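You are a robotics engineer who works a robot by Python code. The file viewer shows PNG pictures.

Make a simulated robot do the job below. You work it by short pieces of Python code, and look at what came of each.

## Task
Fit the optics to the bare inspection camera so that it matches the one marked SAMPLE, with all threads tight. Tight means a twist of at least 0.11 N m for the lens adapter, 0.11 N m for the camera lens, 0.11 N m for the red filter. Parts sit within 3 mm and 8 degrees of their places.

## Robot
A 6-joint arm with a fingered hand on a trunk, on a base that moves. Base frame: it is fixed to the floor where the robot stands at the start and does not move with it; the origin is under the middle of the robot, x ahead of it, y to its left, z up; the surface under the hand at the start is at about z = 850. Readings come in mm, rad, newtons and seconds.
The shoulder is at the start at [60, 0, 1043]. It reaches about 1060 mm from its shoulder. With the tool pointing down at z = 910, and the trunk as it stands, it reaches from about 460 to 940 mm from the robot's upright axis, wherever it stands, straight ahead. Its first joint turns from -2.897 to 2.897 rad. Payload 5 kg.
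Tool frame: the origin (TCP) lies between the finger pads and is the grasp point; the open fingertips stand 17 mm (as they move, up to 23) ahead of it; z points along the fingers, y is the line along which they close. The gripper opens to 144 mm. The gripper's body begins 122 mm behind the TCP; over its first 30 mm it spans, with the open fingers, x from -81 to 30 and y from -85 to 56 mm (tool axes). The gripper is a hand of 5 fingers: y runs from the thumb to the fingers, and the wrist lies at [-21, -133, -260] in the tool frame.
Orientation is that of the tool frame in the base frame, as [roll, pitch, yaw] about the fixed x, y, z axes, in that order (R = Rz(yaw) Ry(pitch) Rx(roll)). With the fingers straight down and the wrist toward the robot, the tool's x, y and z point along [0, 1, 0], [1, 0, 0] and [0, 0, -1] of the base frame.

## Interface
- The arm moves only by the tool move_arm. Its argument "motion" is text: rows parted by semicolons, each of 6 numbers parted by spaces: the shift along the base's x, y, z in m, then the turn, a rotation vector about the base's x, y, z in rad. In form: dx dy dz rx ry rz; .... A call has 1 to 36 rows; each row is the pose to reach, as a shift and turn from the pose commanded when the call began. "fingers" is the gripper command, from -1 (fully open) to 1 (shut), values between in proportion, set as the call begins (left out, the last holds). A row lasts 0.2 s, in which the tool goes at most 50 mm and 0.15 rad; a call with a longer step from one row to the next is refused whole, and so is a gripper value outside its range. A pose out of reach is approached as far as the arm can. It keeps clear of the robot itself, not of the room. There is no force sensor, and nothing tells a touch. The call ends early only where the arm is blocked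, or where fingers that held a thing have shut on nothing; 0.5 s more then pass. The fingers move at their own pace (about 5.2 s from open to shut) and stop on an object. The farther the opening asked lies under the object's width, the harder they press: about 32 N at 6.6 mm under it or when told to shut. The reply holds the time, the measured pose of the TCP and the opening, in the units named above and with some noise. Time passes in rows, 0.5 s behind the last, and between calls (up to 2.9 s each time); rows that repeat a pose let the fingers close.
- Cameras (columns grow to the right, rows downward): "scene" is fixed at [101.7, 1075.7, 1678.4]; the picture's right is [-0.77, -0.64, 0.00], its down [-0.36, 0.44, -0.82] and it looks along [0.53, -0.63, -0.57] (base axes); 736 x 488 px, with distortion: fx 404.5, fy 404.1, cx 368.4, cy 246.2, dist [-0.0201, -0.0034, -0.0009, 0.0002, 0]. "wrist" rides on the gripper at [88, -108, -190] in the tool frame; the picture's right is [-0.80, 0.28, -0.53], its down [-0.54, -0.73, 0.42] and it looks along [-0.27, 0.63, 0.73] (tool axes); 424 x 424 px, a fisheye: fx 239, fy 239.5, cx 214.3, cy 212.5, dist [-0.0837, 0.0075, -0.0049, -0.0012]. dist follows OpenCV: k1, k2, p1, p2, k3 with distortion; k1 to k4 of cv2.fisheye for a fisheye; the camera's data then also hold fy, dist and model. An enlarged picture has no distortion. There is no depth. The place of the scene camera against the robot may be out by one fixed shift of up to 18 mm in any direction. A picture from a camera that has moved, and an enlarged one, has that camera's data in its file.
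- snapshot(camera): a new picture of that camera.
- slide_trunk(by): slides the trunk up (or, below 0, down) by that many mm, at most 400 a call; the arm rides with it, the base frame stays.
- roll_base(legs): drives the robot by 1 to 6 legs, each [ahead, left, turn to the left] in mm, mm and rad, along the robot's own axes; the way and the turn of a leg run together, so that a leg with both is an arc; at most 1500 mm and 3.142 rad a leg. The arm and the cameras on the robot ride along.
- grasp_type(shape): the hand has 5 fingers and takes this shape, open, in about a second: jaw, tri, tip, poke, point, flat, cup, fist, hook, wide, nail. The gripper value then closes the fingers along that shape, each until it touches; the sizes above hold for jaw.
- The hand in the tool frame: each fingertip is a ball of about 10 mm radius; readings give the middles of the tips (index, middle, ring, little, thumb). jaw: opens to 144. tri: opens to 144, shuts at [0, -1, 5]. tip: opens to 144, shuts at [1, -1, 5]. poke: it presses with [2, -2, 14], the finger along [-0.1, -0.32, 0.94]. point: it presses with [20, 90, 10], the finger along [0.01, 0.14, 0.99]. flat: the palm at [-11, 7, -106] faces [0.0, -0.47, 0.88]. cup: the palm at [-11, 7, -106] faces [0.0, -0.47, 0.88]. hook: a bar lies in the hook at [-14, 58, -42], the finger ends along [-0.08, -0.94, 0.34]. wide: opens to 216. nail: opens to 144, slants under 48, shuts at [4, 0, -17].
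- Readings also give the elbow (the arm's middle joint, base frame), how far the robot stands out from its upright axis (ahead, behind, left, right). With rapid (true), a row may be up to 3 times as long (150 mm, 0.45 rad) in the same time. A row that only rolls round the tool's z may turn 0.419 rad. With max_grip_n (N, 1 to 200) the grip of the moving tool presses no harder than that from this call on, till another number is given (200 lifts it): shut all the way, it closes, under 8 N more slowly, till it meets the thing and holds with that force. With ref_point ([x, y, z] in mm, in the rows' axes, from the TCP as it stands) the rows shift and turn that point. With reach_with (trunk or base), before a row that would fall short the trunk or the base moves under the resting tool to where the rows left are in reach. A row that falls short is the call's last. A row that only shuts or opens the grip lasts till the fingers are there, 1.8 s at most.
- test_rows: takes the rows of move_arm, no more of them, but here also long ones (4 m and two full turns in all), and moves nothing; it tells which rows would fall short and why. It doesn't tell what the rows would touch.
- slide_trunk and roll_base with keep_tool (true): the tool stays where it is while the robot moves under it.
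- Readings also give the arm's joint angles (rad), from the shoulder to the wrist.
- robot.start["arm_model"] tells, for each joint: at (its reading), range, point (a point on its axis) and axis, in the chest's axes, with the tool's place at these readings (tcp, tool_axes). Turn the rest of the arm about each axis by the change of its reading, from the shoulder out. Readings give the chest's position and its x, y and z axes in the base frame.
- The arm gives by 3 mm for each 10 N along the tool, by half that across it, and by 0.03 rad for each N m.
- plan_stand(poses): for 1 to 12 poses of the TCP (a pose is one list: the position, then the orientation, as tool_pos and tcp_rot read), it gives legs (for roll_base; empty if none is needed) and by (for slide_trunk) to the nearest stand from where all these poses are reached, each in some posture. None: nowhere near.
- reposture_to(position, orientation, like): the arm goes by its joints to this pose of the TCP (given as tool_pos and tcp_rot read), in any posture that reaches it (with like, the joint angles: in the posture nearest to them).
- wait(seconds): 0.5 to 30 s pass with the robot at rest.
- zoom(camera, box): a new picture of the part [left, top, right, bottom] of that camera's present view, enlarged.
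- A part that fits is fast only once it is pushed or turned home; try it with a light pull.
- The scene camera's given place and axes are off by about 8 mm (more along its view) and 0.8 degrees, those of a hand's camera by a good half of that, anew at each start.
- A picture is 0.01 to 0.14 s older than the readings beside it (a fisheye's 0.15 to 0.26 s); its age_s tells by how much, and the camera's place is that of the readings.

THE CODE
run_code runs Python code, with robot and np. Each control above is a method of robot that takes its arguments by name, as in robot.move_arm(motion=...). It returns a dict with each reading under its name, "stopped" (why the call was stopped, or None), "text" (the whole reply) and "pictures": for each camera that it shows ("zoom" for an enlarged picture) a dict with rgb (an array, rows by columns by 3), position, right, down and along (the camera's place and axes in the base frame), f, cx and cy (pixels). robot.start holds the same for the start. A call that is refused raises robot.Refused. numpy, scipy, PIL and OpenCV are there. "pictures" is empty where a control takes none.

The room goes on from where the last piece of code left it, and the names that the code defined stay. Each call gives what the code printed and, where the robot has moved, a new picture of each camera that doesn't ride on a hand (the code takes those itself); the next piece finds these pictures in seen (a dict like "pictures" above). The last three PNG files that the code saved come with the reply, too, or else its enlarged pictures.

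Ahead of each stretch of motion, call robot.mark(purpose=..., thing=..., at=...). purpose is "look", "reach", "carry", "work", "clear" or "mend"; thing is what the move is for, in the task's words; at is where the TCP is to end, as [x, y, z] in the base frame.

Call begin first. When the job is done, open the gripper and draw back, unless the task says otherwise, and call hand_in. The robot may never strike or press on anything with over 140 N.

Request:
begin()

```text
The code runs in /workdir/runs/start0.
time: 0.0
tool_pos: [553.0, 115.3, 1120.4]
tcp_rot: [-3.142, 0.0, 1.571]
width: 144.0
shape: jaw
fingertips: [[9.4, 81.6, 4.7], [-15.8, 81.9, 5.9], [-38.6, 82.7, 0.1], [-60.9, 79.5, -25.5], [-0.3, -82.4, 2.9]]
joint angles: [-0.257, -0.225, 0.0, 1.927, -0.464, 0.958, 0.096]
elbow: [19.7, -8.5, 1397.2]
trunk travel left (down, up): [-452.0, 138.0]
robot x, y, heading: [-0.7, 2.0, -0.004]
stands out: [661.0, 319.0, 319.0, 319.0]
chest position: [0.8, -0.2, 1041.2]
chest axes: [[1.0, 0.0, -0.0005], [0.0, 1.0, -0.0006], [0.0005, 0.0006, 1.0]]
at 0 s; pictures: scene
```

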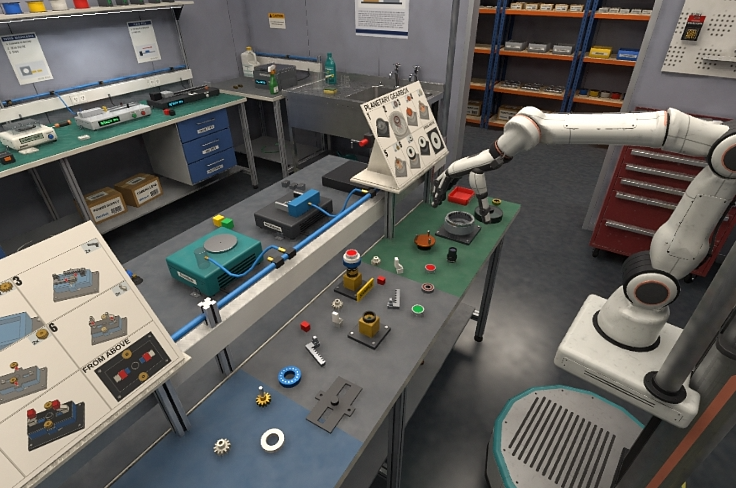

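```python
import cv2, json
from PIL import Image
print({k:v for k,v in robot.start.items() if k not in('pictures','text')})
def sv(p,name):
    Image.fromarray(np.asarray(p['rgb']).astype(np.uint8)).save(name)
def meta(p): return {k:v for k,v in p.items() if k!='rgb'}
z1=robot.zoom(camera='scene',box=[320,220,470,360])['pictures']['zoom']; sv(z1,'z1.png'); print(meta(z1), z1['rgb'].shape)
w0=robot.snapshot(camera='wrist')['pictures']['wrist']; sv(w0,'w0.png'); print(meta(w0))
s0=robot.snapshot(camera='scene')['pictures']['scene']; print(meta(s0))
```

```text
{'stopped': None, 'time': 0.0, 'tool_pos': [553.0, 115.3, 1120.4], 'tcp_rot': [-3.142, 0.0, 1.571], 'width': 144.0, 'shape': 'jaw', 'fingertips': [[9.4, 81.6, 4.7], [-15.8, 81.9, 5.9], [-38.6, 82.7, 0.1], [-60.9, 79.5, -25.5], [-0.3, -82.4, 2.9]], 'joint angles': [-0.257, -0.225, 0.0, 1.927, -0.464, 0.958, 0.096], 'elbow': [19.7, -8.5, 1397.2], 'trunk travel left (down, up)': [-452.0, 138.0], 'robot x, y, heading': [-0.7, 2.0, -0.004], 'stands out': [661.0, 319.0, 319.0, 319.0], 'chest position': [0.8, -0.2, 1041.2], 'chest axes': [[1.0, 0.0, -0.0005], [0.0, 1.0, -0.0006], [0.0005, 0.0006, 1.0]], 'arm_model': {'at': [-0.25587, -0.22497, 0.0, 1.92632, -0.46356, 0.95836, 0.09547], 'range': [[-2.86234, 2.86234], [-1.46608, 2.05949], [0.0, 0.0], [0.03491, 2.56563], [-2.86234, 2.86234], [-2.86234, 2.86234], [-3.00197, 3.00197]], 'point': [[59.6, -0.5, -171.4], [59.5, -0.6, 0.3], [36.5, -6.7, 103.7], [19.9, -11.2, 353.8], [150.7, 23.0, 375.6], [418.3, 93.1, 339.5], [460.5, 93.1, 283.6]], 'axis': [[0.0005, 0.0006, -1.0], [-0.2532, 0.9674, 0.0005], [0.0, 0.0, 0.0], [-0.2532, 0.9674, 0.0005], [0.9593, 0.2511, -0.1295], [0.2352, 0.8624, -0.4483], [0.6022, 0.0007, -0.7984]], 'slides': [False, False, False, False, False, False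, False], 'tcp': [551.8, 114.6, 79.3], 'tool_axes': [[-0.0001, 1.0, 0.0009], [1.0, 0.0001, 0.0004], [0.0004, 0.0009, -1.0]]}}
{'position': array([ 101.7, 1075.7, 1678.4]), 'right': array([-0.7694, -0.6387,  0.    ]), 'down': array([-0.3623,  0.4364, -0.8236]), 'along': array([ 0.526 , -0.6337, -0.5672]), 'f': 1399.1, 'cx': 275.4, 'cy': 90.8, 'age_s': 0.091} (486, 736, 3)
{'position': array([ 444.1,  203.5, 1311.7]), 'right': array([ 0.2845, -0.7961,  0.5341]), 'down': array([-0.7258, -0.5429, -0.4225]), 'along': array([ 0.6263, -0.2675, -0.7323]), 'f': 239.0, 'cx': 214.3, 'cy': 212.5, 'fy': 239.5, 'dist': array([-0.0837,  0.0075, -0.0049, -0.0012]), 'model': 'fisheye', 'age_s': 0.18}
{'position': array([ 101.7, 1075.7, 1678.4]), 'right': array([-0.7694, -0.6387,  0.    ]), 'down': array([-0.3623,  0.4364, -0.8236]), 'along': array([ 0.526 , -0.6337, -0.5672]), 'f': 404.5, 'cx': 368.4, 'cy': 246.2, 'fy': 404.1, 'dist': array([-0.0201, -0.0034, -0.0009,  0.0002,  0.    ]), 'model': 'radial', 'age_s': 0.091}
at 0 s; pictures: z1.png, w0.png
```

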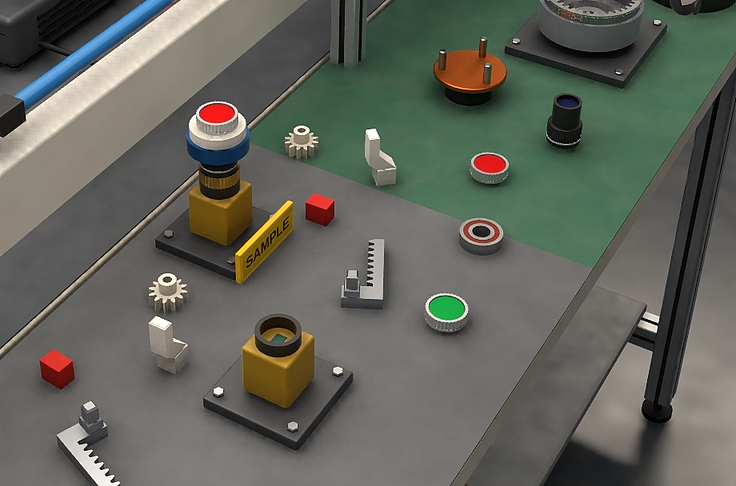

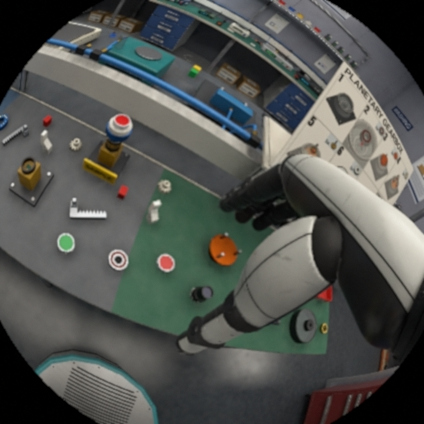

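```python
def zm(cam,box,name=None):
    p=robot.zoom(camera=cam,box=box)['pictures']['zoom']
    if name: sv(p,name)
    return p
za=zm('scene',[322,242,392,305],'za.png')
zb=zm('scene',[195,330,375,470],'zb.png')
zc=zm('scene',[400,175,525,285],'zc.png')
```

```text
at 0 s; pictures: za.png, zb.png, zc.png
```

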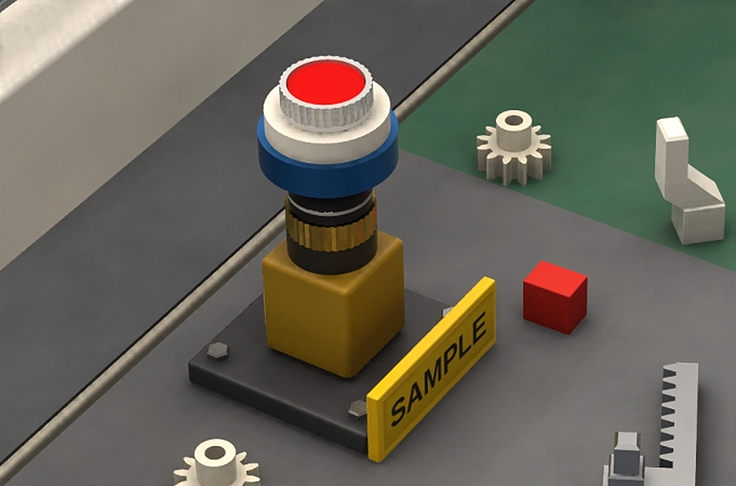

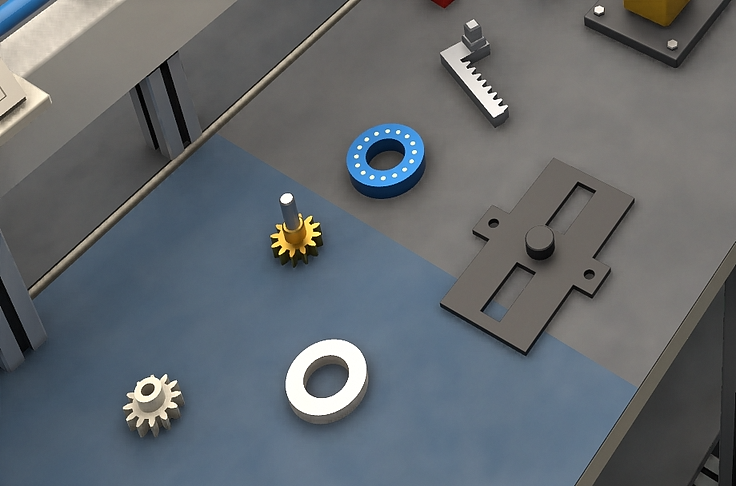

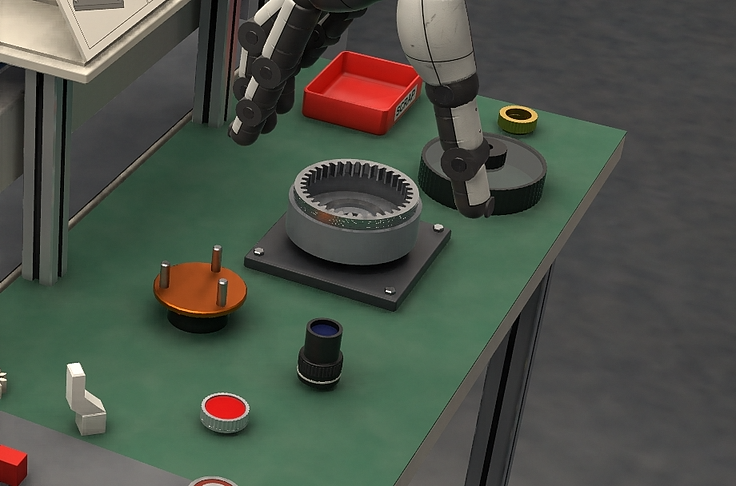

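```python
def zs(cam,c,w,name=None):
    if cam=='scene': h=w*486/736
    else: h=w
    return zm(cam,[c[0]-w/2,c[1]-h/2,c[0]+w/2,c[1]+h/2],name)
Z={}
Z['ad']=zs('scene',(496,202),50,'a.png')
Z['lens']=zs('scene',(444,258),60,'b.png')
Z['cam']=zs('scene',(369,328),75,'c.png')
for k in Z: print(k,meta(Z[k]))
```

```text
ad {'position': array([ 101.7, 1075.7, 1678.4]), 'right': array([-0.7694, -0.6387,  0.    ]), 'down': array([-0.3623,  0.4364, -0.8236]), 'along': array([ 0.526 , -0.6337, -0.5672]), 'f': 5912.2, 'cx': -1501.6, 'cy': 890.5, 'age_s': 0.091}
lens {'position': array([ 101.7, 1075.7, 1678.4]), 'right': array([-0.7694, -0.6387,  0.    ]), 'down': array([-0.3623,  0.4364, -0.8236]), 'along': array([ 0.526 , -0.6337, -0.5672]), 'f': 4950.2, 'cx': -558.5, 'cy': 97.8, 'age_s': 0.091}
cam {'position': array([ 101.7, 1075.7, 1678.4]), 'right': array([-0.7694, -0.6387,  0.    ]), 'down': array([-0.3623,  0.4364, -0.8236]), 'along': array([ 0.526 , -0.6337, -0.5672]), 'f': 3946.8, 'cx': 362.1, 'cy': -557.1, 'age_s': 0.091}
at 0 s; pictures: a.png, b.png, c.png
```

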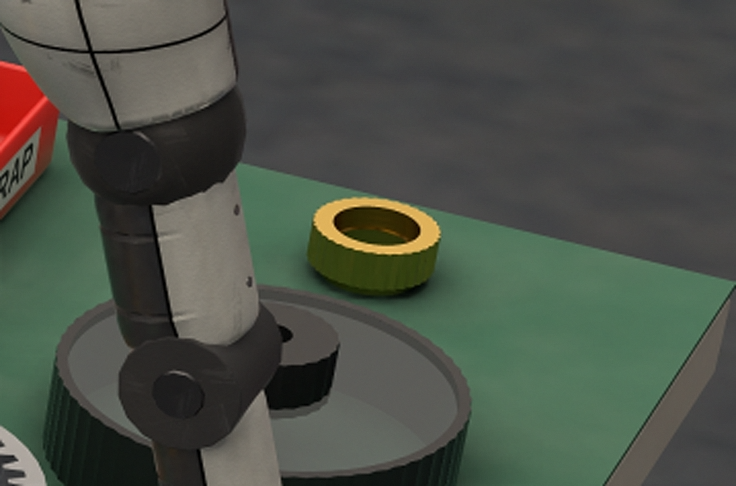

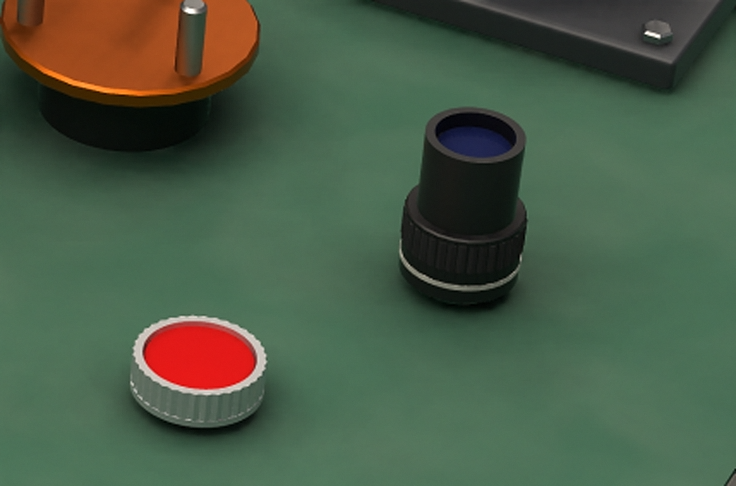

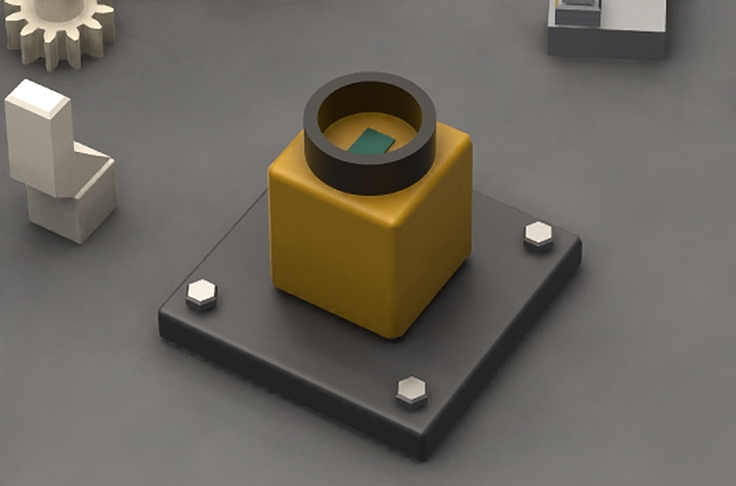

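```python
W={}
W['samp']=zs('wrist',(112,145),75,'a.png')
W['cam']=zs('wrist',(32,178),70,'b.png')
W['lens']=zs('wrist',(184,278),70,'c.png')
for k in W: print(k,meta(W[k]),W[k]['rgb'].shape)
```

```text
Traceback (most recent call last):
  File "code4", line 3, in <module>
    W['cam']=zs('wrist',(32,178),70,'b.png')
             ~~^^^^^^^^^^^^^^^^^^^^^^^^^^^^^
  File "code3", line 4, in zs
    return zm(cam,[c[0]-w/2,c[1]-h/2,c[0]+w/2,c[1]+h/2],name)
  File "code2", line 2, in zm
    p=robot.zoom(camera=cam,box=box)['pictures']['zoom']
      ~~~~~~~~~~^^^^^^^^^^^^^^^^^^^^
Refused: -3.0 is not a number from 0 to 424
at 0 s; pictures: a.png
```

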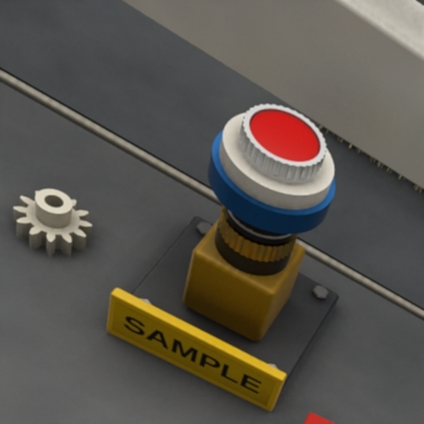

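```python
def zs(cam,c,w,name=None):
    if cam=='scene': h=w*486/736; W_,H_=736,488
    else: h=w; W_,H_=424,424
    cx=min(max(c[0],w/2),W_-w/2); cy=min(max(c[1],h/2),H_-h/2)
    return zm(cam,[float(cx-w/2),float(cy-h/2),float(cx+w/2),float(cy+h/2)],name)
W['cam']=zs('wrist',(32,178),64,'a.png')
W['lens']=zs('wrist',(184,278),70,'b.png')
W['ad']=zs('wrist',(315,328),64,'c.png')
for k in W: print(k,meta(W[k]),W[k]['rgb'].shape)
```

```text
samp {'position': array([ 444.1,  203.5, 1311.7]), 'right': array([ 0.2845, -0.7961,  0.5341]), 'down': array([-0.7258, -0.5429, -0.4225]), 'along': array([ 0.6263, -0.2675, -0.7323]), 'f': 864.0, 'cx': 667.1, 'cy': 518.0, 'age_s': 0.18} (424, 424, 3)
cam {'position': array([ 444.1,  203.5, 1311.7]), 'right': array([ 0.2845, -0.7961,  0.5341]), 'down': array([-0.7258, -0.5429, -0.4225]), 'along': array([ 0.6263, -0.2675, -0.7323]), 'f': 515.1, 'cx': 816.5, 'cy': 341.4, 'age_s': 0.18} (424, 424, 3)
lens {'position': array([ 444.1,  203.5, 1311.7]), 'right': array([ 0.2845, -0.7961,  0.5341]), 'down': array([-0.7258, -0.5429, -0.4225]), 'along': array([ 0.6263, -0.2675, -0.7323]), 'f': 1238.7, 'cx': 388.4, 'cy': -159.3, 'age_s': 0.18} (424, 424, 3)
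ad {'position': array([ 444.1,  203.5, 1311.7]), 'right': array([ 0.2845, -0.7961,  0.5341]), 'down': array([-0.7258, -0.5429, -0.4225]), 'along': array([ 0.6263, -0.2675, -0.7323]), 'f': 805.0, 'cx': -244.9, 'cy': -308.0, 'age_s': 0.18} (424, 424, 3)
at 0 s; pictures: a.png, b.png, c.png
```

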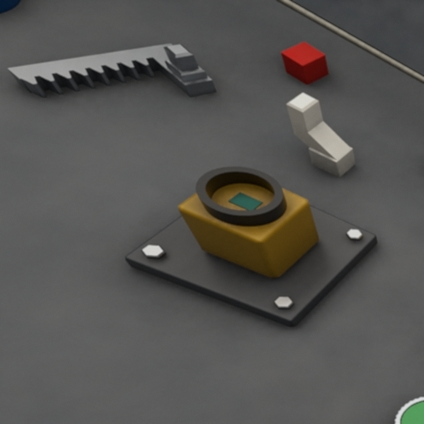

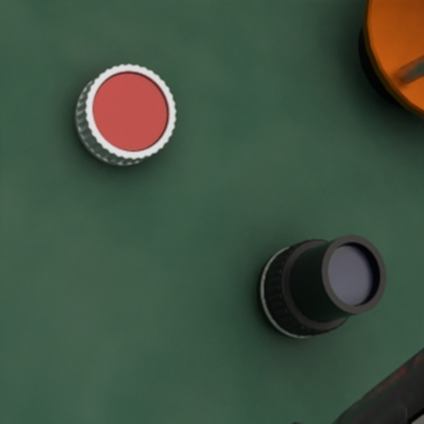

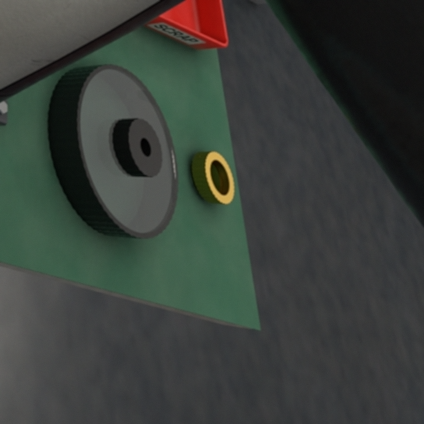

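```python
from scipy.spatial.transform import Rotation as Rot
from scipy.optimize import least_squares
def ray(p,uv):
    u,v=uv
    if 'dist' in p and p.get('model')=='fisheye':
        K=np.array([[p['f'],0,p['cx']],[0,p['fy'],p['cy']],[0,0,1]])
        x=cv2.fisheye.undistortPoints(np.array([[[u,v]]],float),K,np.array(p['dist'],float))[0,0]
    elif 'dist' in p:
        K=np.array([[p['f'],0,p['cx']],[0,p['fy'],p['cy']],[0,0,1]])
        x=cv2.undistortPoints(np.array([[[u,v]]],float),K,np.array(p['dist'],float))[0,0]
    else: x=[(u-p['cx'])/p['f'],(v-p['cy'])/p['f']]
    d=x[0]*np.array(p['right'])+x[1]*np.array(p['down'])+np.array(p['along'])
    return np.array(p['position'],float),d/np.linalg.norm(d)
def tri(rs):
    A=np.zeros((3,3));b=np.zeros(3)
    for o,d in rs:
        M=np.eye(3)-np.outer(d,d);A+=M;b+=M@o
    X=np.linalg.solve(A,b)
    return X,[round(float(np.linalg.norm(np.cross(X-o,d))),1) for o,d in rs]
def atz(p,uv,z):
    o,d=ray(p,uv); return o+d*(z-o[2])/d[2]
np.set_printoptions(precision=3,suppress=True,linewidth=150)
pairs={
'mount':((Z['cam'],(370,117)),(W['cam'],(241,191))),
'bolt1':((Z['cam'],(202,291)),(W['cam'],(355,233))),
'bolt2':((Z['cam'],(411,388)),(W['cam'],(153,250))),
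'bolt3':((Z['cam'],(538,232)),(W['cam'],(283,301))),
'lens':((Z['lens'],(475,135)),(W['lens'],(354,275))),
'red':((Z['lens'],(200,354)),(W['lens'],(131,111))),
'ad':((Z['ad'],(376,225)),(W['ad'],(220,178))),
'samp':((za,(326,81)),(W['samp'],(285,135))),
'gear':((za,(213,452)),(W['samp'],(54,201))),
}
for k,(a,b) in pairs.items():
    print(k,*tri([ray(*a),ray(*b)]))
print('blue',atz(zb,(385,153),865),'white',atz(zb,(326,377),860))
```

```text
mount [612.817 463.274 906.556] [5.7, 5.7]
bolt1 [680.779 461.321 790.674] [6.2, 6.2]
bolt2 [572.238 493.961 851.032] [4.9, 4.9]
bolt3 [582.654 423.374 848.649] [5.0, 5.0]
lens [624.864 -17.974 857.598] [3.7, 3.7]
red [648.549  89.614 831.165] [5.2, 5.2]
ad [ 753.004 -717.13   718.545] [1.4, 1.4]
samp [784.1   341.059 975.608] [9.5, 9.5]
gear [762.374 436.602 857.344] [8.0, 8.0]
blue [652.001 713.986 865.   ] white [556.321 845.93  860.   ]
at 0 s; pictures: none, as the robot has not moved
```

```python
Z['samp']=zs('scene',(352,268),66,'a.png')
Z['blue']=zs('scene',(289,376),50,'b.png')
Z['white']=zs('scene',(272,440),50,'c.png')
```

```text
at 0 s; pictures: a.png, b.png, c.png
```

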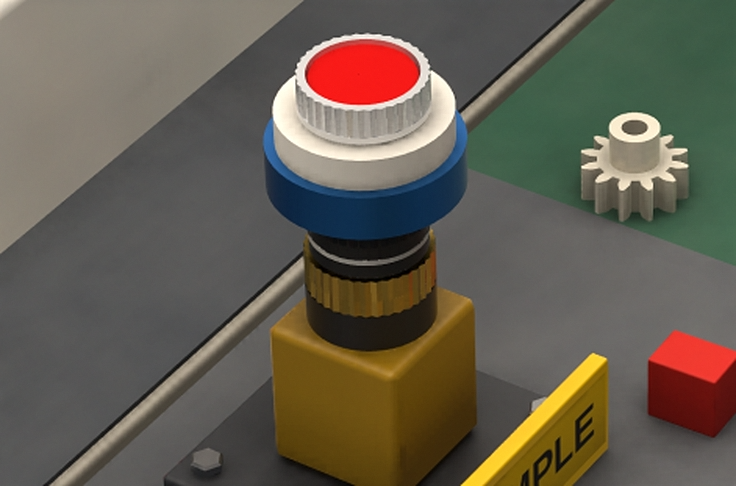

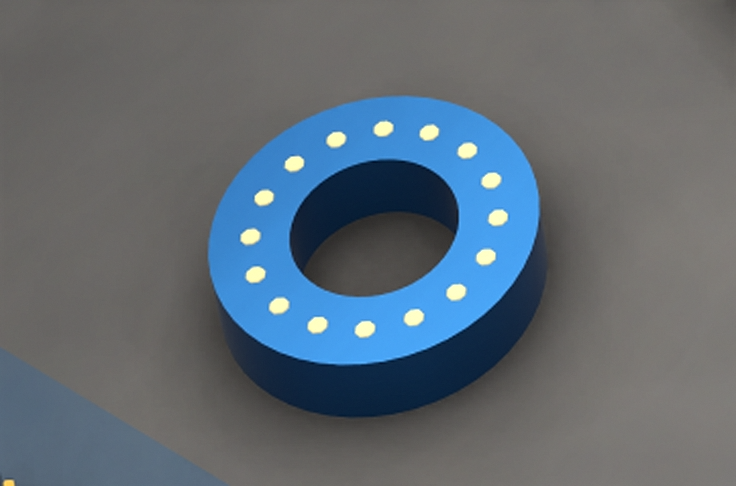

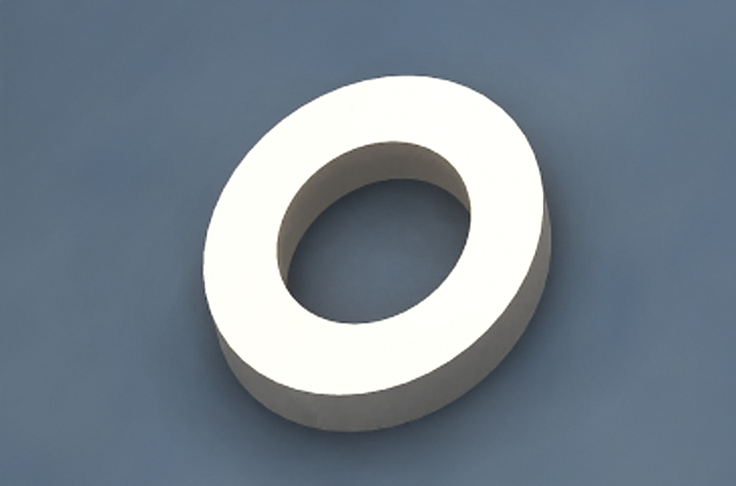

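```python
def proj(p,X):
    X=np.atleast_2d(np.array(X,float))-np.array(p['position'])
    M=np.array([p['right'],p['down'],p['along']],float)
    c=X@np.linalg.inv(M)
    if 'dist' in p:
        K=np.array([[p['f'],0,p['cx']],[0,p['fy'],p['cy']],[0,0,1]])
        if p.get('model')=='fisheye':
            return cv2.fisheye.projectPoints(c[None],np.zeros(3),np.zeros(3),K,np.array(p['dist'],float))[0][0]
        return cv2.projectPoints(c,np.zeros(3),np.zeros(3),K,np.array(p['dist'],float))[0][:,0]
    return np.c_[p['f']*c[:,0]/c[:,2]+p['cx'],p['f']*c[:,1]/c[:,2]+p['cy']]
def circ(c,r,n=90,a0=0,a1=2*np.pi):
    a=np.linspace(a0,a1,n); return np.array(c,float)+np.c_[r*np.cos(a),r*np.sin(a),0*a]
def fitcirc(p,pts,z):
    P=np.array([atz(p,q,z) for q in pts])[:,:2]
    f=least_squares(lambda x:np.linalg.norm(P-x[:2],axis=1)-x[2],[*P.mean(0),15])
    return f.x,np.abs(f.fun).max()
def zof(p,pt,cxy,r,near=True):
    o,d=ray(p,pt); oc=o[:2]-np.array(cxy[:2]); a=d[:2]@d[:2]; b=2*oc@d[:2]; c=oc@oc-r*r
    D=max(b*b-4*a*c,0); t=(-b+(-1 if near else 1)*np.sqrt(D))/(2*a); return (o+t*d)[2]
def show(p,curves,name,scale=1,pts=()):
    im=np.ascontiguousarray(np.asarray(p['rgb']).astype(np.uint8))
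    if scale!=1: im=cv2.resize(im,None,fx=scale,fy=scale,interpolation=cv2.INTER_CUBIC)
    cols=[(255,0,255),(0,255,255),(0,255,0),(255,255,0),(255,128,0)]
    for i,C in enumerate(curves):
        q=(proj(p,C)+.5)*scale-.5
        for u in q:
            if np.all(np.abs(u)<1e4): cv2.circle(im,(int(round(u[0]*16)),int(round(u[1]*16))),12,cols[i%5],-1,cv2.LINE_AA,4)
    if name: Image.fromarray(im).save(name)
    return im
c,e=fitcirc(Z['blue'],[(208,255),(400,96),(540,205),(345,365),(260,148),(490,308)],866);print('blue o',c,e,'bottom',zof(Z['blue'],(360,417),c,c[2]))
ci,e=fitcirc(Z['blue'],[(289,240),(388,159),(459,215),(361,297)],866);print('blue i',ci,e,zof(Z['blue'],(396,211),ci,ci[2],False))
c,e=fitcirc(Z['white'],[(203,268),(408,75),(544,202),(338,395)],862);print('white o',c,e,'bottom',zof(Z['white'],(350,432),c,c[2]))
ci,e=fitcirc(Z['white'],[(277,250),(392,141),(471,214),(355,324)],862);print('white i',ci,e,zof(Z['white'],(400,179),ci,ci[2],False))
c,e=fitcirc(Z['ad'],[(312,223),(372,197),(441,230),(380,256)],868);print('ad o',c,e,'knurl bottom',zof(Z['ad'],(375,291),c,c[2]))
ci,e=fitcirc(Z['ad'],[(333,223),(374,206),(420,227),(379,246)],868);print('ad i',ci,e,zof(Z['ad'],(374,229),ci,ci[2],False), 'spig',zof(Z['ad'],(375,297),c,15))
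c,e=fitcirc(Z['lens'],[(425,133),(473,107),(525,137),(478,163)],905);print('lens top',c,e)
ci,e=fitcirc(Z['lens'],[(434,133),(474,112),(517,137),(478,158)],905);print('lens i',ci,e,zof(Z['lens'],(474,126),ci,ci[2],False))
print('shoulder',zof(Z['lens'],(468,235),c,c[2]),'R',c[2]*125/100*1.015)
for q in [(465,246),(463,278),(462,289),(462,305)]: print(q,zof(Z['lens'],q,c,c[2]*1.25))
c,e=fitcirc(Z['lens'],[(132,352),(196,315),(268,358),(203,395)],866);print('red',c,e,[zof(Z['lens'],q,c,c[2]) for q in [(200,420),(200,427)]])
c,e=fitcirc(Z['cam'],[(303,117),(370,71),(437,117),(370,164)],918);print('mount',c,e,zof(Z['cam'],(370,195),c,c[2]))
ci,e=fitcirc(Z['cam'],[(318,117),(370,81),(423,117),(370,154)],918);print('mount i',ci,e,zof(Z['cam'],(370,112),ci,ci[2],False))
for q in [(159,338),(425,461),(582,264)]: print('plate',atz(Z['cam'],q,850))
c,e=fitcirc(Z['samp'],[(295,71),(363,33),(431,72),(363,111)],995);print('samp',c,e)
for q,r in [((363,137),c[2]),((363,144),c[2]),((364,159),c[2]*184/136),((364,190),c[2]*184/136),((365,197),c[2]*206/136),((365,239),c[2]*206/136),((370,263),c[2]*126/136),((370,283),c[2]*138/136),((370,316),c[2]*138/136),((371,350),c[2]*138/136)]: print(q,round(r,1),zof(Z['samp'],q,c,r))
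for q in [(189,383),(368,451)]: print('splate',atz(za,q,850))
```

```text
blue o [650.315 714.988  27.093] 0.29455215933268875 bottom 852.5069956432857
blue i [650.285 714.995  13.908] 0.07298854724379567 852.2915445518591
white o [555.398 846.232  24.342] 0.09668751700661105 bottom 852.2430411606065
white i [555.4   846.237  13.887] 0.01707200313667201 851.847071664708
ad o [ 651.975 -436.287   18.242] 0.05005410375325425 knurl bottom 856.6609188770691
ad i [ 651.979 -436.573   12.368] 0.05025088575255765 860.6591207206428 spig 853.0136522091924
lens top [590.92   45.416  13.449] 0.04534980094171104
lens i [590.793  45.357  11.099] 0.08717271895747025 900.3204081382416
shoulder 880.9529582146405 R 17.06357759094945
(465, 246) 879.6027593844475
(463, 278) 868.8057175652667
(462, 289) 865.0606010766664
(462, 305) 859.6123592331752
red [620.272 131.445  17.934] 0.24482145260471455 [np.float64(857.7287271850464), np.float64(855.3626902510656)]
mount [598.643 473.626  18.056] 0.1793882061336376 906.5501550342257
mount i [598.477 473.61   14.16 ] 0.1293938940849717 906.1513949326294
plate [632.838 524.308 850.   ]
plate [548.259 511.173 850.   ]
plate [559.069 426.82  850.   ]
samp [752.122 368.937  17.692] 0.10431498931916394
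(363, 137) 17.7 986.7491144349065
(363, 144) 17.7 984.4955548612567
(364, 159) 23.9 984.274093863846
(364, 190) 23.9 974.2552647820174
(365, 197) 26.8 974.1326738824515
(365, 239) 26.8 960.4132882010591
(370, 263) 16.4 944.3552871814804
(370, 283) 18.0 938.8624619362267
(370, 316) 18.0 927.6998892020425
(371, 350) 18.0 916.0625137145569
splate [793.607 410.613 850.   ]
splate [711.573 395.045 850.   ]
at 0 s; pictures: none, as the robot has not moved
```

```python
AM=robot.start['arm_model']
q0=np.array(AM['at']);RG=np.array(AM['range']);PT=np.array(AM['point']);AX=np.array(AM['axis'])
def fk(q,allp=False):
    R=np.eye(3);t=np.zeros(3);ps=[]
    for i in range(7):
        ps.append(R@PT[i]+t)
        if i==2: continue
        Ri=Rot.from_rotvec(AX[i]/np.linalg.norm(AX[i])*(q[i]-q0[i])).as_matrix()
        t=t+R@(PT[i]-Ri@PT[i]);R=R@Ri
    p=R@np.array(AM['tcp'])+t;Rt=R@np.array(AM['tool_axes']).T
    return (p,Rt,ps) if allp else (p,Rt)
IDX=[0,1,3,4,5,6]
def ik(p,R,qs):
    def f(x):
        q=np.zeros(7);q[IDX]=x;pp,RR=fk(q)
        return np.r_[pp-p,300*Rot.from_matrix(RR@R.T).as_rotvec()]
    x0=np.clip(np.array(qs)[IDX],RG[IDX,0]+1e-4,RG[IDX,1]-1e-4)
    s=least_squares(f,x0,bounds=(RG[IDX,0],RG[IDX,1]))
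    q=np.zeros(7);q[IDX]=s.x;return q,np.linalg.norm(s.fun)
def Rdown(yaw): return Rot.from_euler('xyz',[np.pi,0,yaw]).as_matrix()
def sweep(P,chest):
    out=[]
    qm,e=ik(np.array(P)-chest,Rdown(np.pi/2),q0)
    for sg in(-1,1):
        q=qm
        for k in range(0 if sg<0 else 1,19):
            y=np.pi/2+sg*k*np.radians(10)
            q,e=ik(np.array(P)-chest,Rdown(y),q)
            if e>1: break
            out.append((round(np.degrees(y)),q))
    out.sort(key=lambda a:a[0]);return out
for ch in [(0,0,1041),(0,230,1041),(0,230,900),(0,460,1041)]:
    print(ch)
    for y,q in sweep((605,468,930),np.array(ch))[::2]: print(y,q)
print(robot.plan_stand(poses=[[650,-436,865,np.pi,0,1.0],[605,468,930,np.pi,0,1.57],[555,846,865,np.pi,0,2.4],[650,715,865,np.pi,0,2.3]])['text'])
```

```text
(0, 0, 1041)
30 [-0.894  1.03   0.     0.635 -1.332  2.121  1.197]
50 [-0.897  0.806  0.     1.027 -1.156  1.649  1.253]
70 [-0.875  0.655  0.     1.277 -1.05   1.269  1.17 ]
90 [-0.826  0.55   0.     1.444 -0.913  0.929  0.972]
110 [-0.756  0.492  0.     1.532 -0.631  0.651  0.565]
130 [-0.676  0.488  0.     1.539 -0.11   0.544 -0.182]
150 [-0.603  0.537  0.     1.463  0.298  0.694 -0.945]
170 [-0.551  0.635  0.     1.309  0.381  0.989 -1.459]
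190 [-0.524  0.778  0.     1.073  0.293  1.344 -1.842]
210 [-0.523  0.985  0.     0.717  0.102  1.768 -2.197]
(0, 230, 1041)
-50 [-0.493  0.94   0.     0.795 -1.359  2.781  1.693]
-30 [-0.551  0.838  0.     0.971 -1.253  2.447  1.686]
-10 [-0.599  0.716  0.     1.177 -1.184  2.129  1.651]
10 [-0.631  0.586  0.     1.387 -1.142  1.817  1.596]
30 [-0.641  0.457  0.     1.585 -1.115  1.505  1.516]
50 [-0.622  0.338  0.     1.758 -1.084  1.189  1.399]
70 [-0.569  0.241  0.     1.892 -1.01   0.869  1.21 ]
90 [-0.485  0.179  0.     1.972 -0.786  0.566  0.837]
110 [-0.385  0.167  0.     1.988 -0.165  0.396 -0.01 ]
130 [-0.291  0.207  0.     1.936  0.434  0.53  -0.988]
150 [-0.223  0.29   0.     1.825  0.539  0.817 -1.546]
170 [-0.189  0.401  0.     1.668  0.446  1.131 -1.924]
190 [-0.186  0.527  0.     1.48   0.279  1.447 -2.25 ]
210 [-0.209  0.657  0.     1.273  0.067  1.764 -2.578]
230 [-0.251  0.784  0.     1.063 -0.195  2.087 -2.944]
(0, 230, 900)
-10 [-0.599  0.681  0.     0.89  -1.627  2.681  1.1  ]
10 [-0.631  0.518  0.     1.144 -1.361  2.202  1.219]
30 [-0.641  0.367  0.     1.364 -1.219  1.832  1.183]
50 [-0.622  0.232  0.     1.545 -1.093  1.492  1.063]
70 [-0.569  0.123  0.     1.681 -0.926  1.175  0.842]
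90 [-0.485  0.055  0.     1.76  -0.651  0.912  0.457]
110 [-0.385  0.042  0.     1.775 -0.241  0.79  -0.15 ]
130 [-0.291  0.086  0.     1.725  0.121  0.883 -0.826]
150 [-0.223  0.178  0.     1.613  0.263  1.125 -1.369]
170 [-0.189  0.303  0.     1.451  0.236  1.43  -1.798]
190 [-0.186  0.447  0.     1.249  0.104  1.764 -2.182]
210 [-0.209  0.605  0.     1.01  -0.12   2.135 -2.588]
(0, 460, 1041)
-90 [-0.044  0.773  0.     1.082 -0.962  2.507  2.197]
-70 [-0.112  0.731  0.     1.151 -1.074  2.419  1.98 ]
-50 [-0.173  0.654  0.     1.279 -1.105  2.224  1.85 ]
-30 [-0.223  0.551  0.     1.441 -1.109  1.978  1.757]
-10 [-0.257  0.436  0.     1.617 -1.108  1.709  1.669]
10 [-0.266  0.315  0.     1.791 -1.106  1.424  1.57 ]
30 [-0.242  0.2    0.     1.946 -1.09   1.124  1.438]
50 [-0.18   0.105  0.     2.065 -1.019  0.81   1.231]
70 [-0.083  0.047  0.     2.134 -0.765  0.509  0.812]
90 [ 0.03   0.042  0.     2.14  -0.035  0.365 -0.171]
110 [ 0.132  0.091  0.     2.082  0.523  0.544 -1.141]
130 [ 0.201  0.18   0.     1.971  0.574  0.839 -1.66 ]
150 [ 0.232  0.293  0.     1.821  0.458  1.143 -2.02 ]
170 [ 0.228  0.413  0.     1.65   0.283  1.439 -2.334]
190 [ 0.199  0.531  0.     1.473  0.072  1.724 -2.647]
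210 [ 0.151  0.636  0.     1.307 -0.171  1.998 -2.985]
legs: [[225.0, 150.0, 0.0]]
by: 0.0
at 0 s; pictures: scene
```

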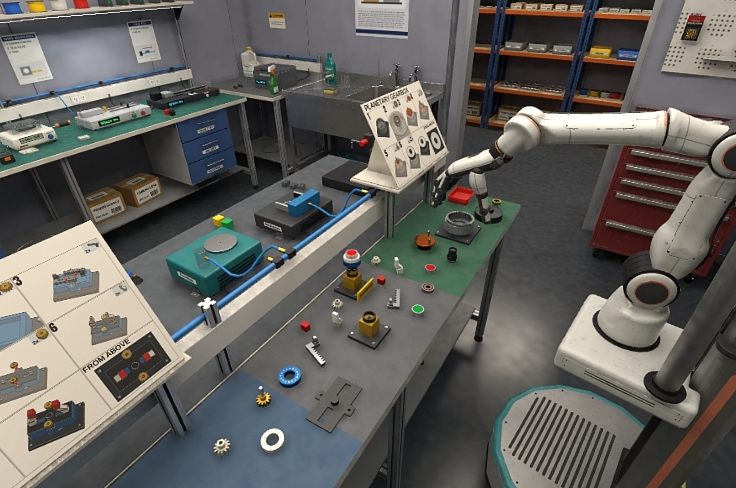

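```python
print('ad',atz(W['ad'],(220,178),868),'lens',atz(W['lens'],(354,275),905),'red',atz(W['lens'],(131,111),864),'mount',atz(W['cam'],(241,191),918),'samp',atz(W['samp'],(285,135),995))
print('table corner wrist',atz(W['ad'],(260,330),850),'scene',atz(Z['ad'],(735,282),850))
print('front edge',atz(zb,(600,450),850),atz(zc,(420,450),850))
print('cover wrist',fitcirc(W['ad'],[(105,65),(80,130),(145,238),(178,175),(155,100)],880))
print('cover scene',fitcirc(Z['ad'],[(55,360),(471,402),(250,287),(400,455),(400,322)],880))
print('tray',atz(zc,(422,67),875),atz(zc,(385,110),875),atz(W['ad'],(227,45),875))
print('post',atz(zc,(45,282),850),atz(zc,(215,125),850),atz(zb,(185,152),850))
Z['tips']=zs('scene',(465,195),110,'a.png')
W['tips']=zs('wrist',(255,205),90,'b.png')
W['thumb']=zs('wrist',(205,335),90,'c.png')
```

```text
ad [ 674.418 -485.994  868.   ] lens [609.424   5.554 905.   ] red [639.744  97.955 864.   ] mount [614.019 458.355 918.   ] samp [777.423 335.347 995.   ]
table corner wrist [ 588.829 -551.385  850.   ] scene [ 569.142 -504.467  850.   ]
front edge [400.185 767.692 850.   ] [491.628  65.279 850.   ]
cover wrist (array([ 652.032, -361.104,   54.963]), np.float64(1.1711884709230063))
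cover scene (array([ 630.832, -313.658,   53.212]), np.float64(2.666487325096682))
tray [ 764.278 -454.912  875.   ] [ 748.715 -350.135  875.   ] [ 787.122 -498.897  875.   ]
post [840.566  63.116 850.   ] [ 880.7   -261.685  850.   ] [774.513 799.455 850.   ]
at 0 s; pictures: a.png, b.png, c.png
```

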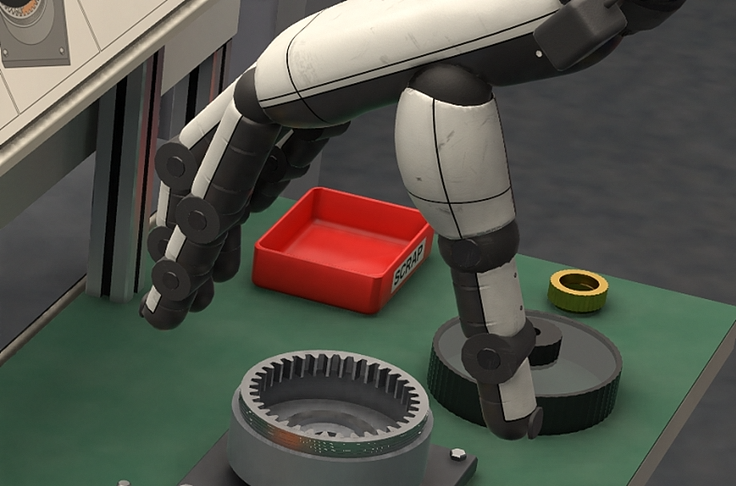

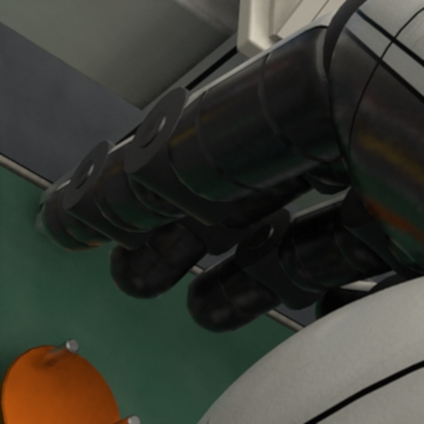

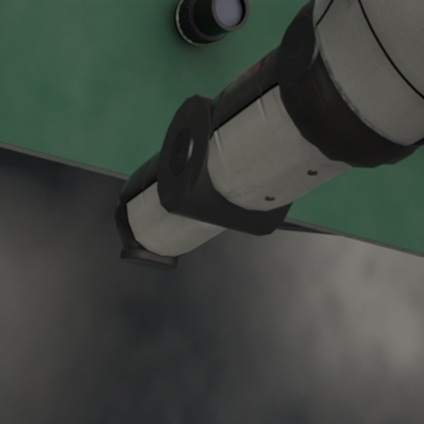

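```python
CMD={'p':np.array([553.0,115.3,1120.4]),'R':Rdown(np.pi/2)}
LOG=[]
def yawof(R): return np.arctan2(R[1,0],R[0,0])
def rep(r):
    global last
    last=r; LOG.append({k:v for k,v in r.items() if k!='pictures'})
    R=Rot.from_euler('xyz',r['tcp_rot']).as_matrix()
    print('t',r['time'],'stop',r['stopped'],'pos',r['tool_pos'],'err',(np.array(r['tool_pos'])-CMD['p']).round(1),'yaw',round(np.degrees(yawof(R)),1),'rerr',(Rot.from_matrix(R@CMD['R'].T).as_rotvec()*1000).round(0),'w',r['width'])
    return r
def gv(w): return float(np.clip(1-w/72,-1,1))
def send(P,RV,test=False,**kw):
    txt='; '.join(' '.join('%.5f'%v for v in np.r_[(p-CMD['p'])/1000,rv]) for p,rv in zip(P,RV))
    if test: return robot.test_rows(motion=txt)['text']
    r=robot.move_arm(motion=txt,**kw)
    CMD['p']=np.array(P[-1],float);CMD['R']=Rot.from_rotvec(RV[-1]).as_matrix()@CMD['R']
    if r['stopped']: print(r['text'])
    return rep(r)
def bez(ps,n=200):
    ps=np.array(ps,float)
    if len(ps)==2: return ps[0]+np.linspace(0,1,n)[:,None]*(ps[1]-ps[0])
    for _ in range(5):
        new=[ps[0]]
        for a,b in zip(ps[:-1],ps[1:]): new+= [.75*a+.25*b,.25*a+.75*b]
        ps=np.array(new+[ps[-1]])
    return ps
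def prof(n,ramp=2.5):
    k=np.arange(n)+.5; v=np.minimum(1,np.minimum(k,n-k)/ramp); return np.cumsum(v)/v.sum()
def path(pts,dyaw=0,step=42,rstep=.13,nmin=1):
    B=bez([CMD['p']]+[np.array(p,float) for p in pts]); s=np.r_[0,np.cumsum(np.linalg.norm(np.diff(B,axis=0),axis=1))];L=s[-1]
    n=nmin
    while True:
        u=prof(n);m=np.diff(np.r_[0,u]).max()
        if m*L<=step and m*abs(dyaw)<=rstep: break
        n+=1
    P=np.c_[[np.interp(u*L,s,B[:,i]) for i in range(3)]].T if L>1e-6 else np.tile(CMD['p'],(n,1))
    return P,[np.array([0,0,dyaw*x]) for x in u]
def go(pts,dyaw=0,step=42,rstep=.13,nmin=1,**kw):
    P,RV=path(pts,np.radians(dyaw),step,rstep,nmin); return send(P,RV,**kw)
tgt=[668,-478,960]
print(go([[640,-380,1080],tgt],-30,test=True))
robot.mark(purpose='reach',thing='lens adapter',at=[672,-482,866])
r=rep(robot.grasp_type(shape='tri'));print(r['fingertips'])
r=go([[640,-380,1080],tgt],-30,fingers=gv(64));print(r['text'])
w1=robot.snapshot(camera='wrist')['pictures']['wrist'];print(meta(w1));show(w1,[],'a.png',2);r1=r
```

```text
every row is in reach
fingertips at the last pose, as now bent (base frame): [[742.0, -511.0, 956.0], [730.0, -533.0, 955.0], [720.0, -553.0, 961.0], [706.0, -571.0, 987.0], [595.0, -436.0, 958.0]]
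t 0.9 stop None pos [552.9, 116.0, 1122.4] err [-0.1  0.7  2. ] yaw 90.0 rerr [-2. -0.  0.] w 143.3
[[12.3, 80.6, 4.3], [-11.8, 81.9, 6.3], [-36.3, -9.8, -72.1], [-52.2, -11.4, -81.4], [-0.3, -82.4, 2.9]]
t 5.6 stop None pos [667.9, -477.8, 961.3] err [-0.1  0.2  1.3] yaw 60.1 rerr [-1.  1.  2.] w 62.5
time: 5.6
tool_pos: [667.9, -477.8, 961.3]
tcp_rot: [-3.141, 0.001, 1.049]
width: 62.5
shape: tri
fingertips: [[11.7, 41.3, 5.9], [-12.9, 41.2, 4.6], [-34.9, -10.4, -77.7], [-51.5, -11.7, -87.0], [0.4, -42.3, 5.4]]
joint angles: [0.728, 0.63, 0.0, 1.241, 0.01, 0.749, -0.525]
elbow: [239.5, -160.4, 1304.9]
joints allow a turn about the tool's z of: [1.571, -0.873]
trunk travel left (down, up): [-452.0, 138.0]
robot x, y, heading: [-0.7, 2.0, -0.004]
stands out: [748.0, 319.0, 319.0, 570.0]
chest position: [1.2, -1.0, 1042.2]
chest axes: [[1.0, 0.0, -0.0011], [0.0, 1.0, 0.0009], [0.0011, -0.0009, 1.0]]
{'position': array([ 616. , -347.6, 1150.6]), 'right': array([-0.149, -0.832,  0.535]), 'down': array([-0.899, -0.111, -0.423]), 'along': array([ 0.411, -0.544, -0.731]), 'f': 239.0, 'cx': 214.3, 'cy': 212.5, 'fy': 239.5, 'dist': array([-0.084,  0.007, -0.005, -0.001]), 'model': 'fisheye', 'age_s': 0.173}
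at 6 s; pictures: scene, a.png
```

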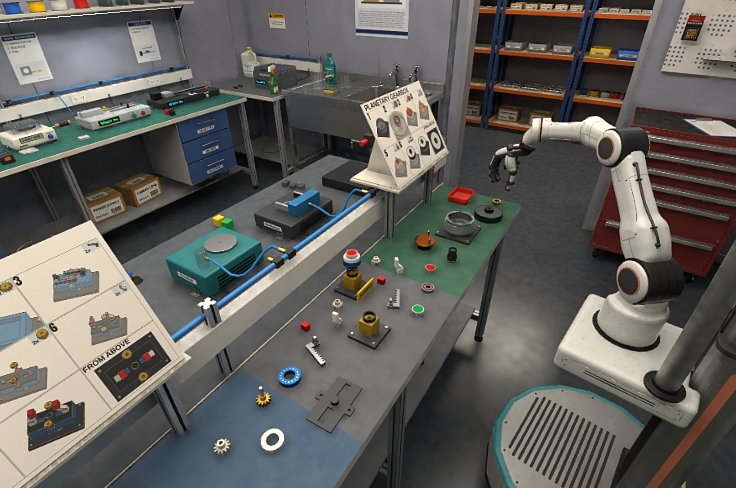

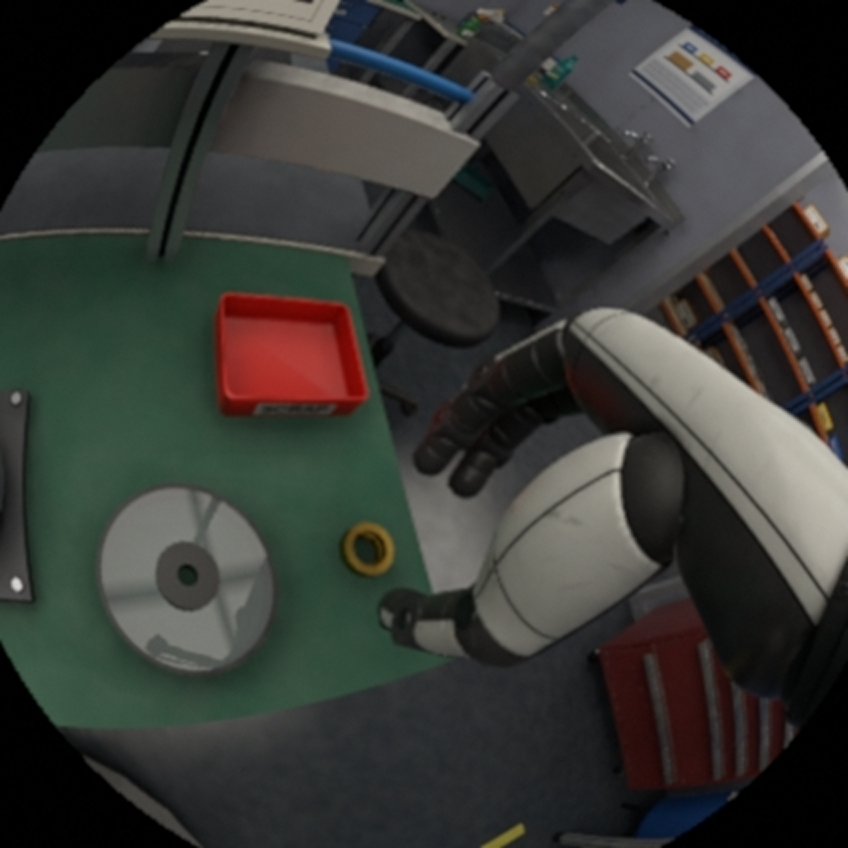

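```python
W1={}
W1['ad']=zs('wrist',(185,274),70)
W1['cover']=zs('wrist',(94,289),110)
W1['tips']=zs('wrist',(230,228),70)
W1['thumb']=zs('wrist',(212,308),70)
W1['tray']=zs('wrist',(145,178),100)
W1['bolts']=zs('wrist',(55,248),110)
def sheet(ims,name,cols=3):
    ims=[np.asarray(i['rgb'] if isinstance(i,dict) else i).astype(np.uint8) for i in ims]
    h=max(i.shape[0] for i in ims);w=max(i.shape[1] for i in ims);rows=-(-len(ims)//cols)
    S=np.zeros((h*rows,w*min(cols,len(ims)),3),np.uint8)
    for k,i in enumerate(ims): S[k//cols*h:k//cols*h+i.shape[0],k%cols*w:k%cols*w+i.shape[1]]=i
    Image.fromarray(S).save(name)
def tpose(r): return np.array(r['tool_pos'],float),Rot.from_euler('xyz',r['tcp_rot']).as_matrix()
def sph(p,c,rad,n=40):
    d=c-np.array(p['position']);D=np.linalg.norm(d);d/=D
    a=np.cross(d,[0.3,.2,1]);a/=np.linalg.norm(a);b=np.cross(d,a);t=np.linspace(0,2*np.pi,n)
    return c-d*rad*rad/D+rad*np.sqrt(1-(rad/D)**2)*(np.outer(np.cos(t),a)+np.outer(np.sin(t),b))
def tipc(p,r):
    t,R=tpose(r); return [sph(p,t+R@np.array(r['fingertips'][i]),10) for i in(0,1,4)]
sheet([show(W1[k],tipc(W1[k],r1) if k in('tips','thumb') else [],None) for k in W1],'a.png')
Z['h1']=zs('scene',(503,178),100); show(Z['h1'],tipc(Z['h1'],r1),'b.png')
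for p,r in((w0,robot.start),(w1,r1)):
    t,R=tpose(r); print(R.T@(p['position']-t),R.T@p['right'],R.T@p['down'],R.T@p['along'])
```

```text
[  88.222 -108.804 -191.344] [-0.796  0.285 -0.534] [-0.543 -0.726  0.422] [-0.268  0.626  0.733]
[  86.815 -110.002 -189.322] [-0.796  0.285 -0.534] [-0.544 -0.724  0.424] [-0.266  0.628  0.731]
at 6 s; pictures: a.png, b.png
```

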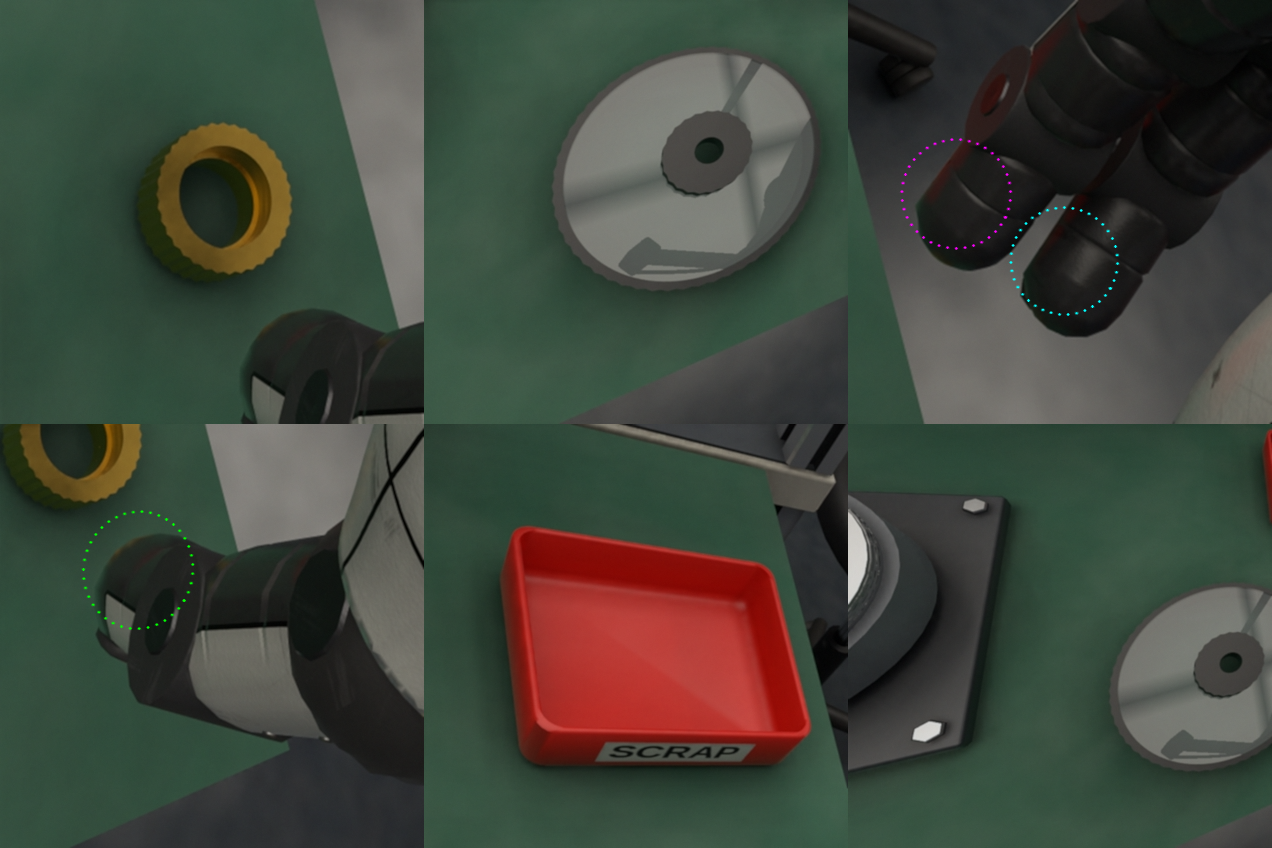

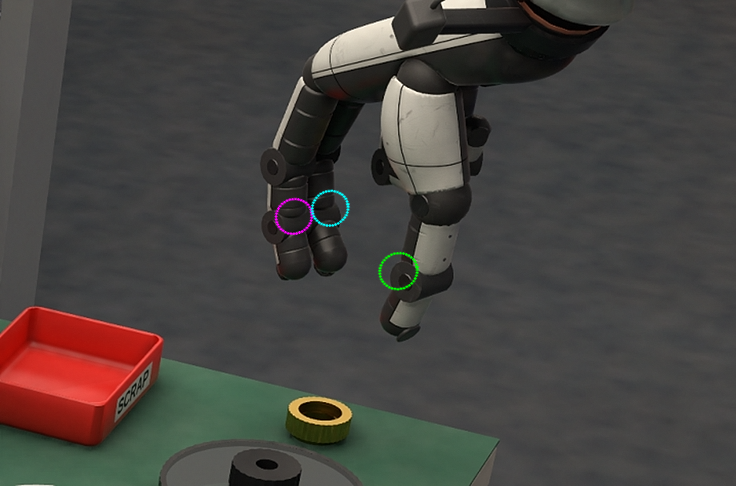

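```python
for i in range(3):
    r=robot.snapshot(camera='wrist');print(r['text'][:300].replace('\n',' | '));print(r['pictures']['wrist']['position'],r['pictures']['wrist']['along'].tolist(), [k for k in r])
print([W1[k]['position'] for k in W1])
def fkw(r):
    p,R=fk(np.array(r['joint angles']));C=np.array(r['chest axes']).T
    return np.array(r['chest position'])+C@p,C@R
for r in [robot.start]+LOG: print(fkw(r)[0],r['tool_pos'],Rot.from_matrix(fkw(r)[1]).as_euler('xyz'),r['tcp_rot'])
Z['cov']=zs('scene',(472,212),90,'a.png')
```

```text
taken
[ 616.  -347.6 1150.6] [0.4114, -0.544, -0.7313] ['stopped', 'text', 'taken', 'pictures']
taken
[ 616.  -347.6 1150.6] [0.4114, -0.544, -0.7313] ['stopped', 'text', 'taken', 'pictures']
taken
[ 616.  -347.6 1150.6] [0.4114, -0.544, -0.7313] ['stopped', 'text', 'taken', 'pictures']
[array([ 616. , -347.6, 1150.6]), array([ 616. , -347.6, 1150.6]), array([ 616. , -347.6, 1150.6]), array([ 616. , -347.6, 1150.6]), array([ 616. , -347.6, 1150.6]), array([ 616. , -347.6, 1150.6])]
[ 552.44   114.88  1119.851] [553.0, 115.3, 1120.4] [-3.141  0.     1.572] [-3.142, 0.0, 1.571]
[ 552.39   114.194 1120.638] [552.9, 116.0, 1122.4] [-3.141  0.001  1.569] [-3.142, 0.002, 1.571]
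[ 667.037 -478.088  959.949] [667.9, -477.8, 961.3] [-3.141  0.001  1.049] [-3.141, 0.001, 1.049]
at 6 s; pictures: a.png
```

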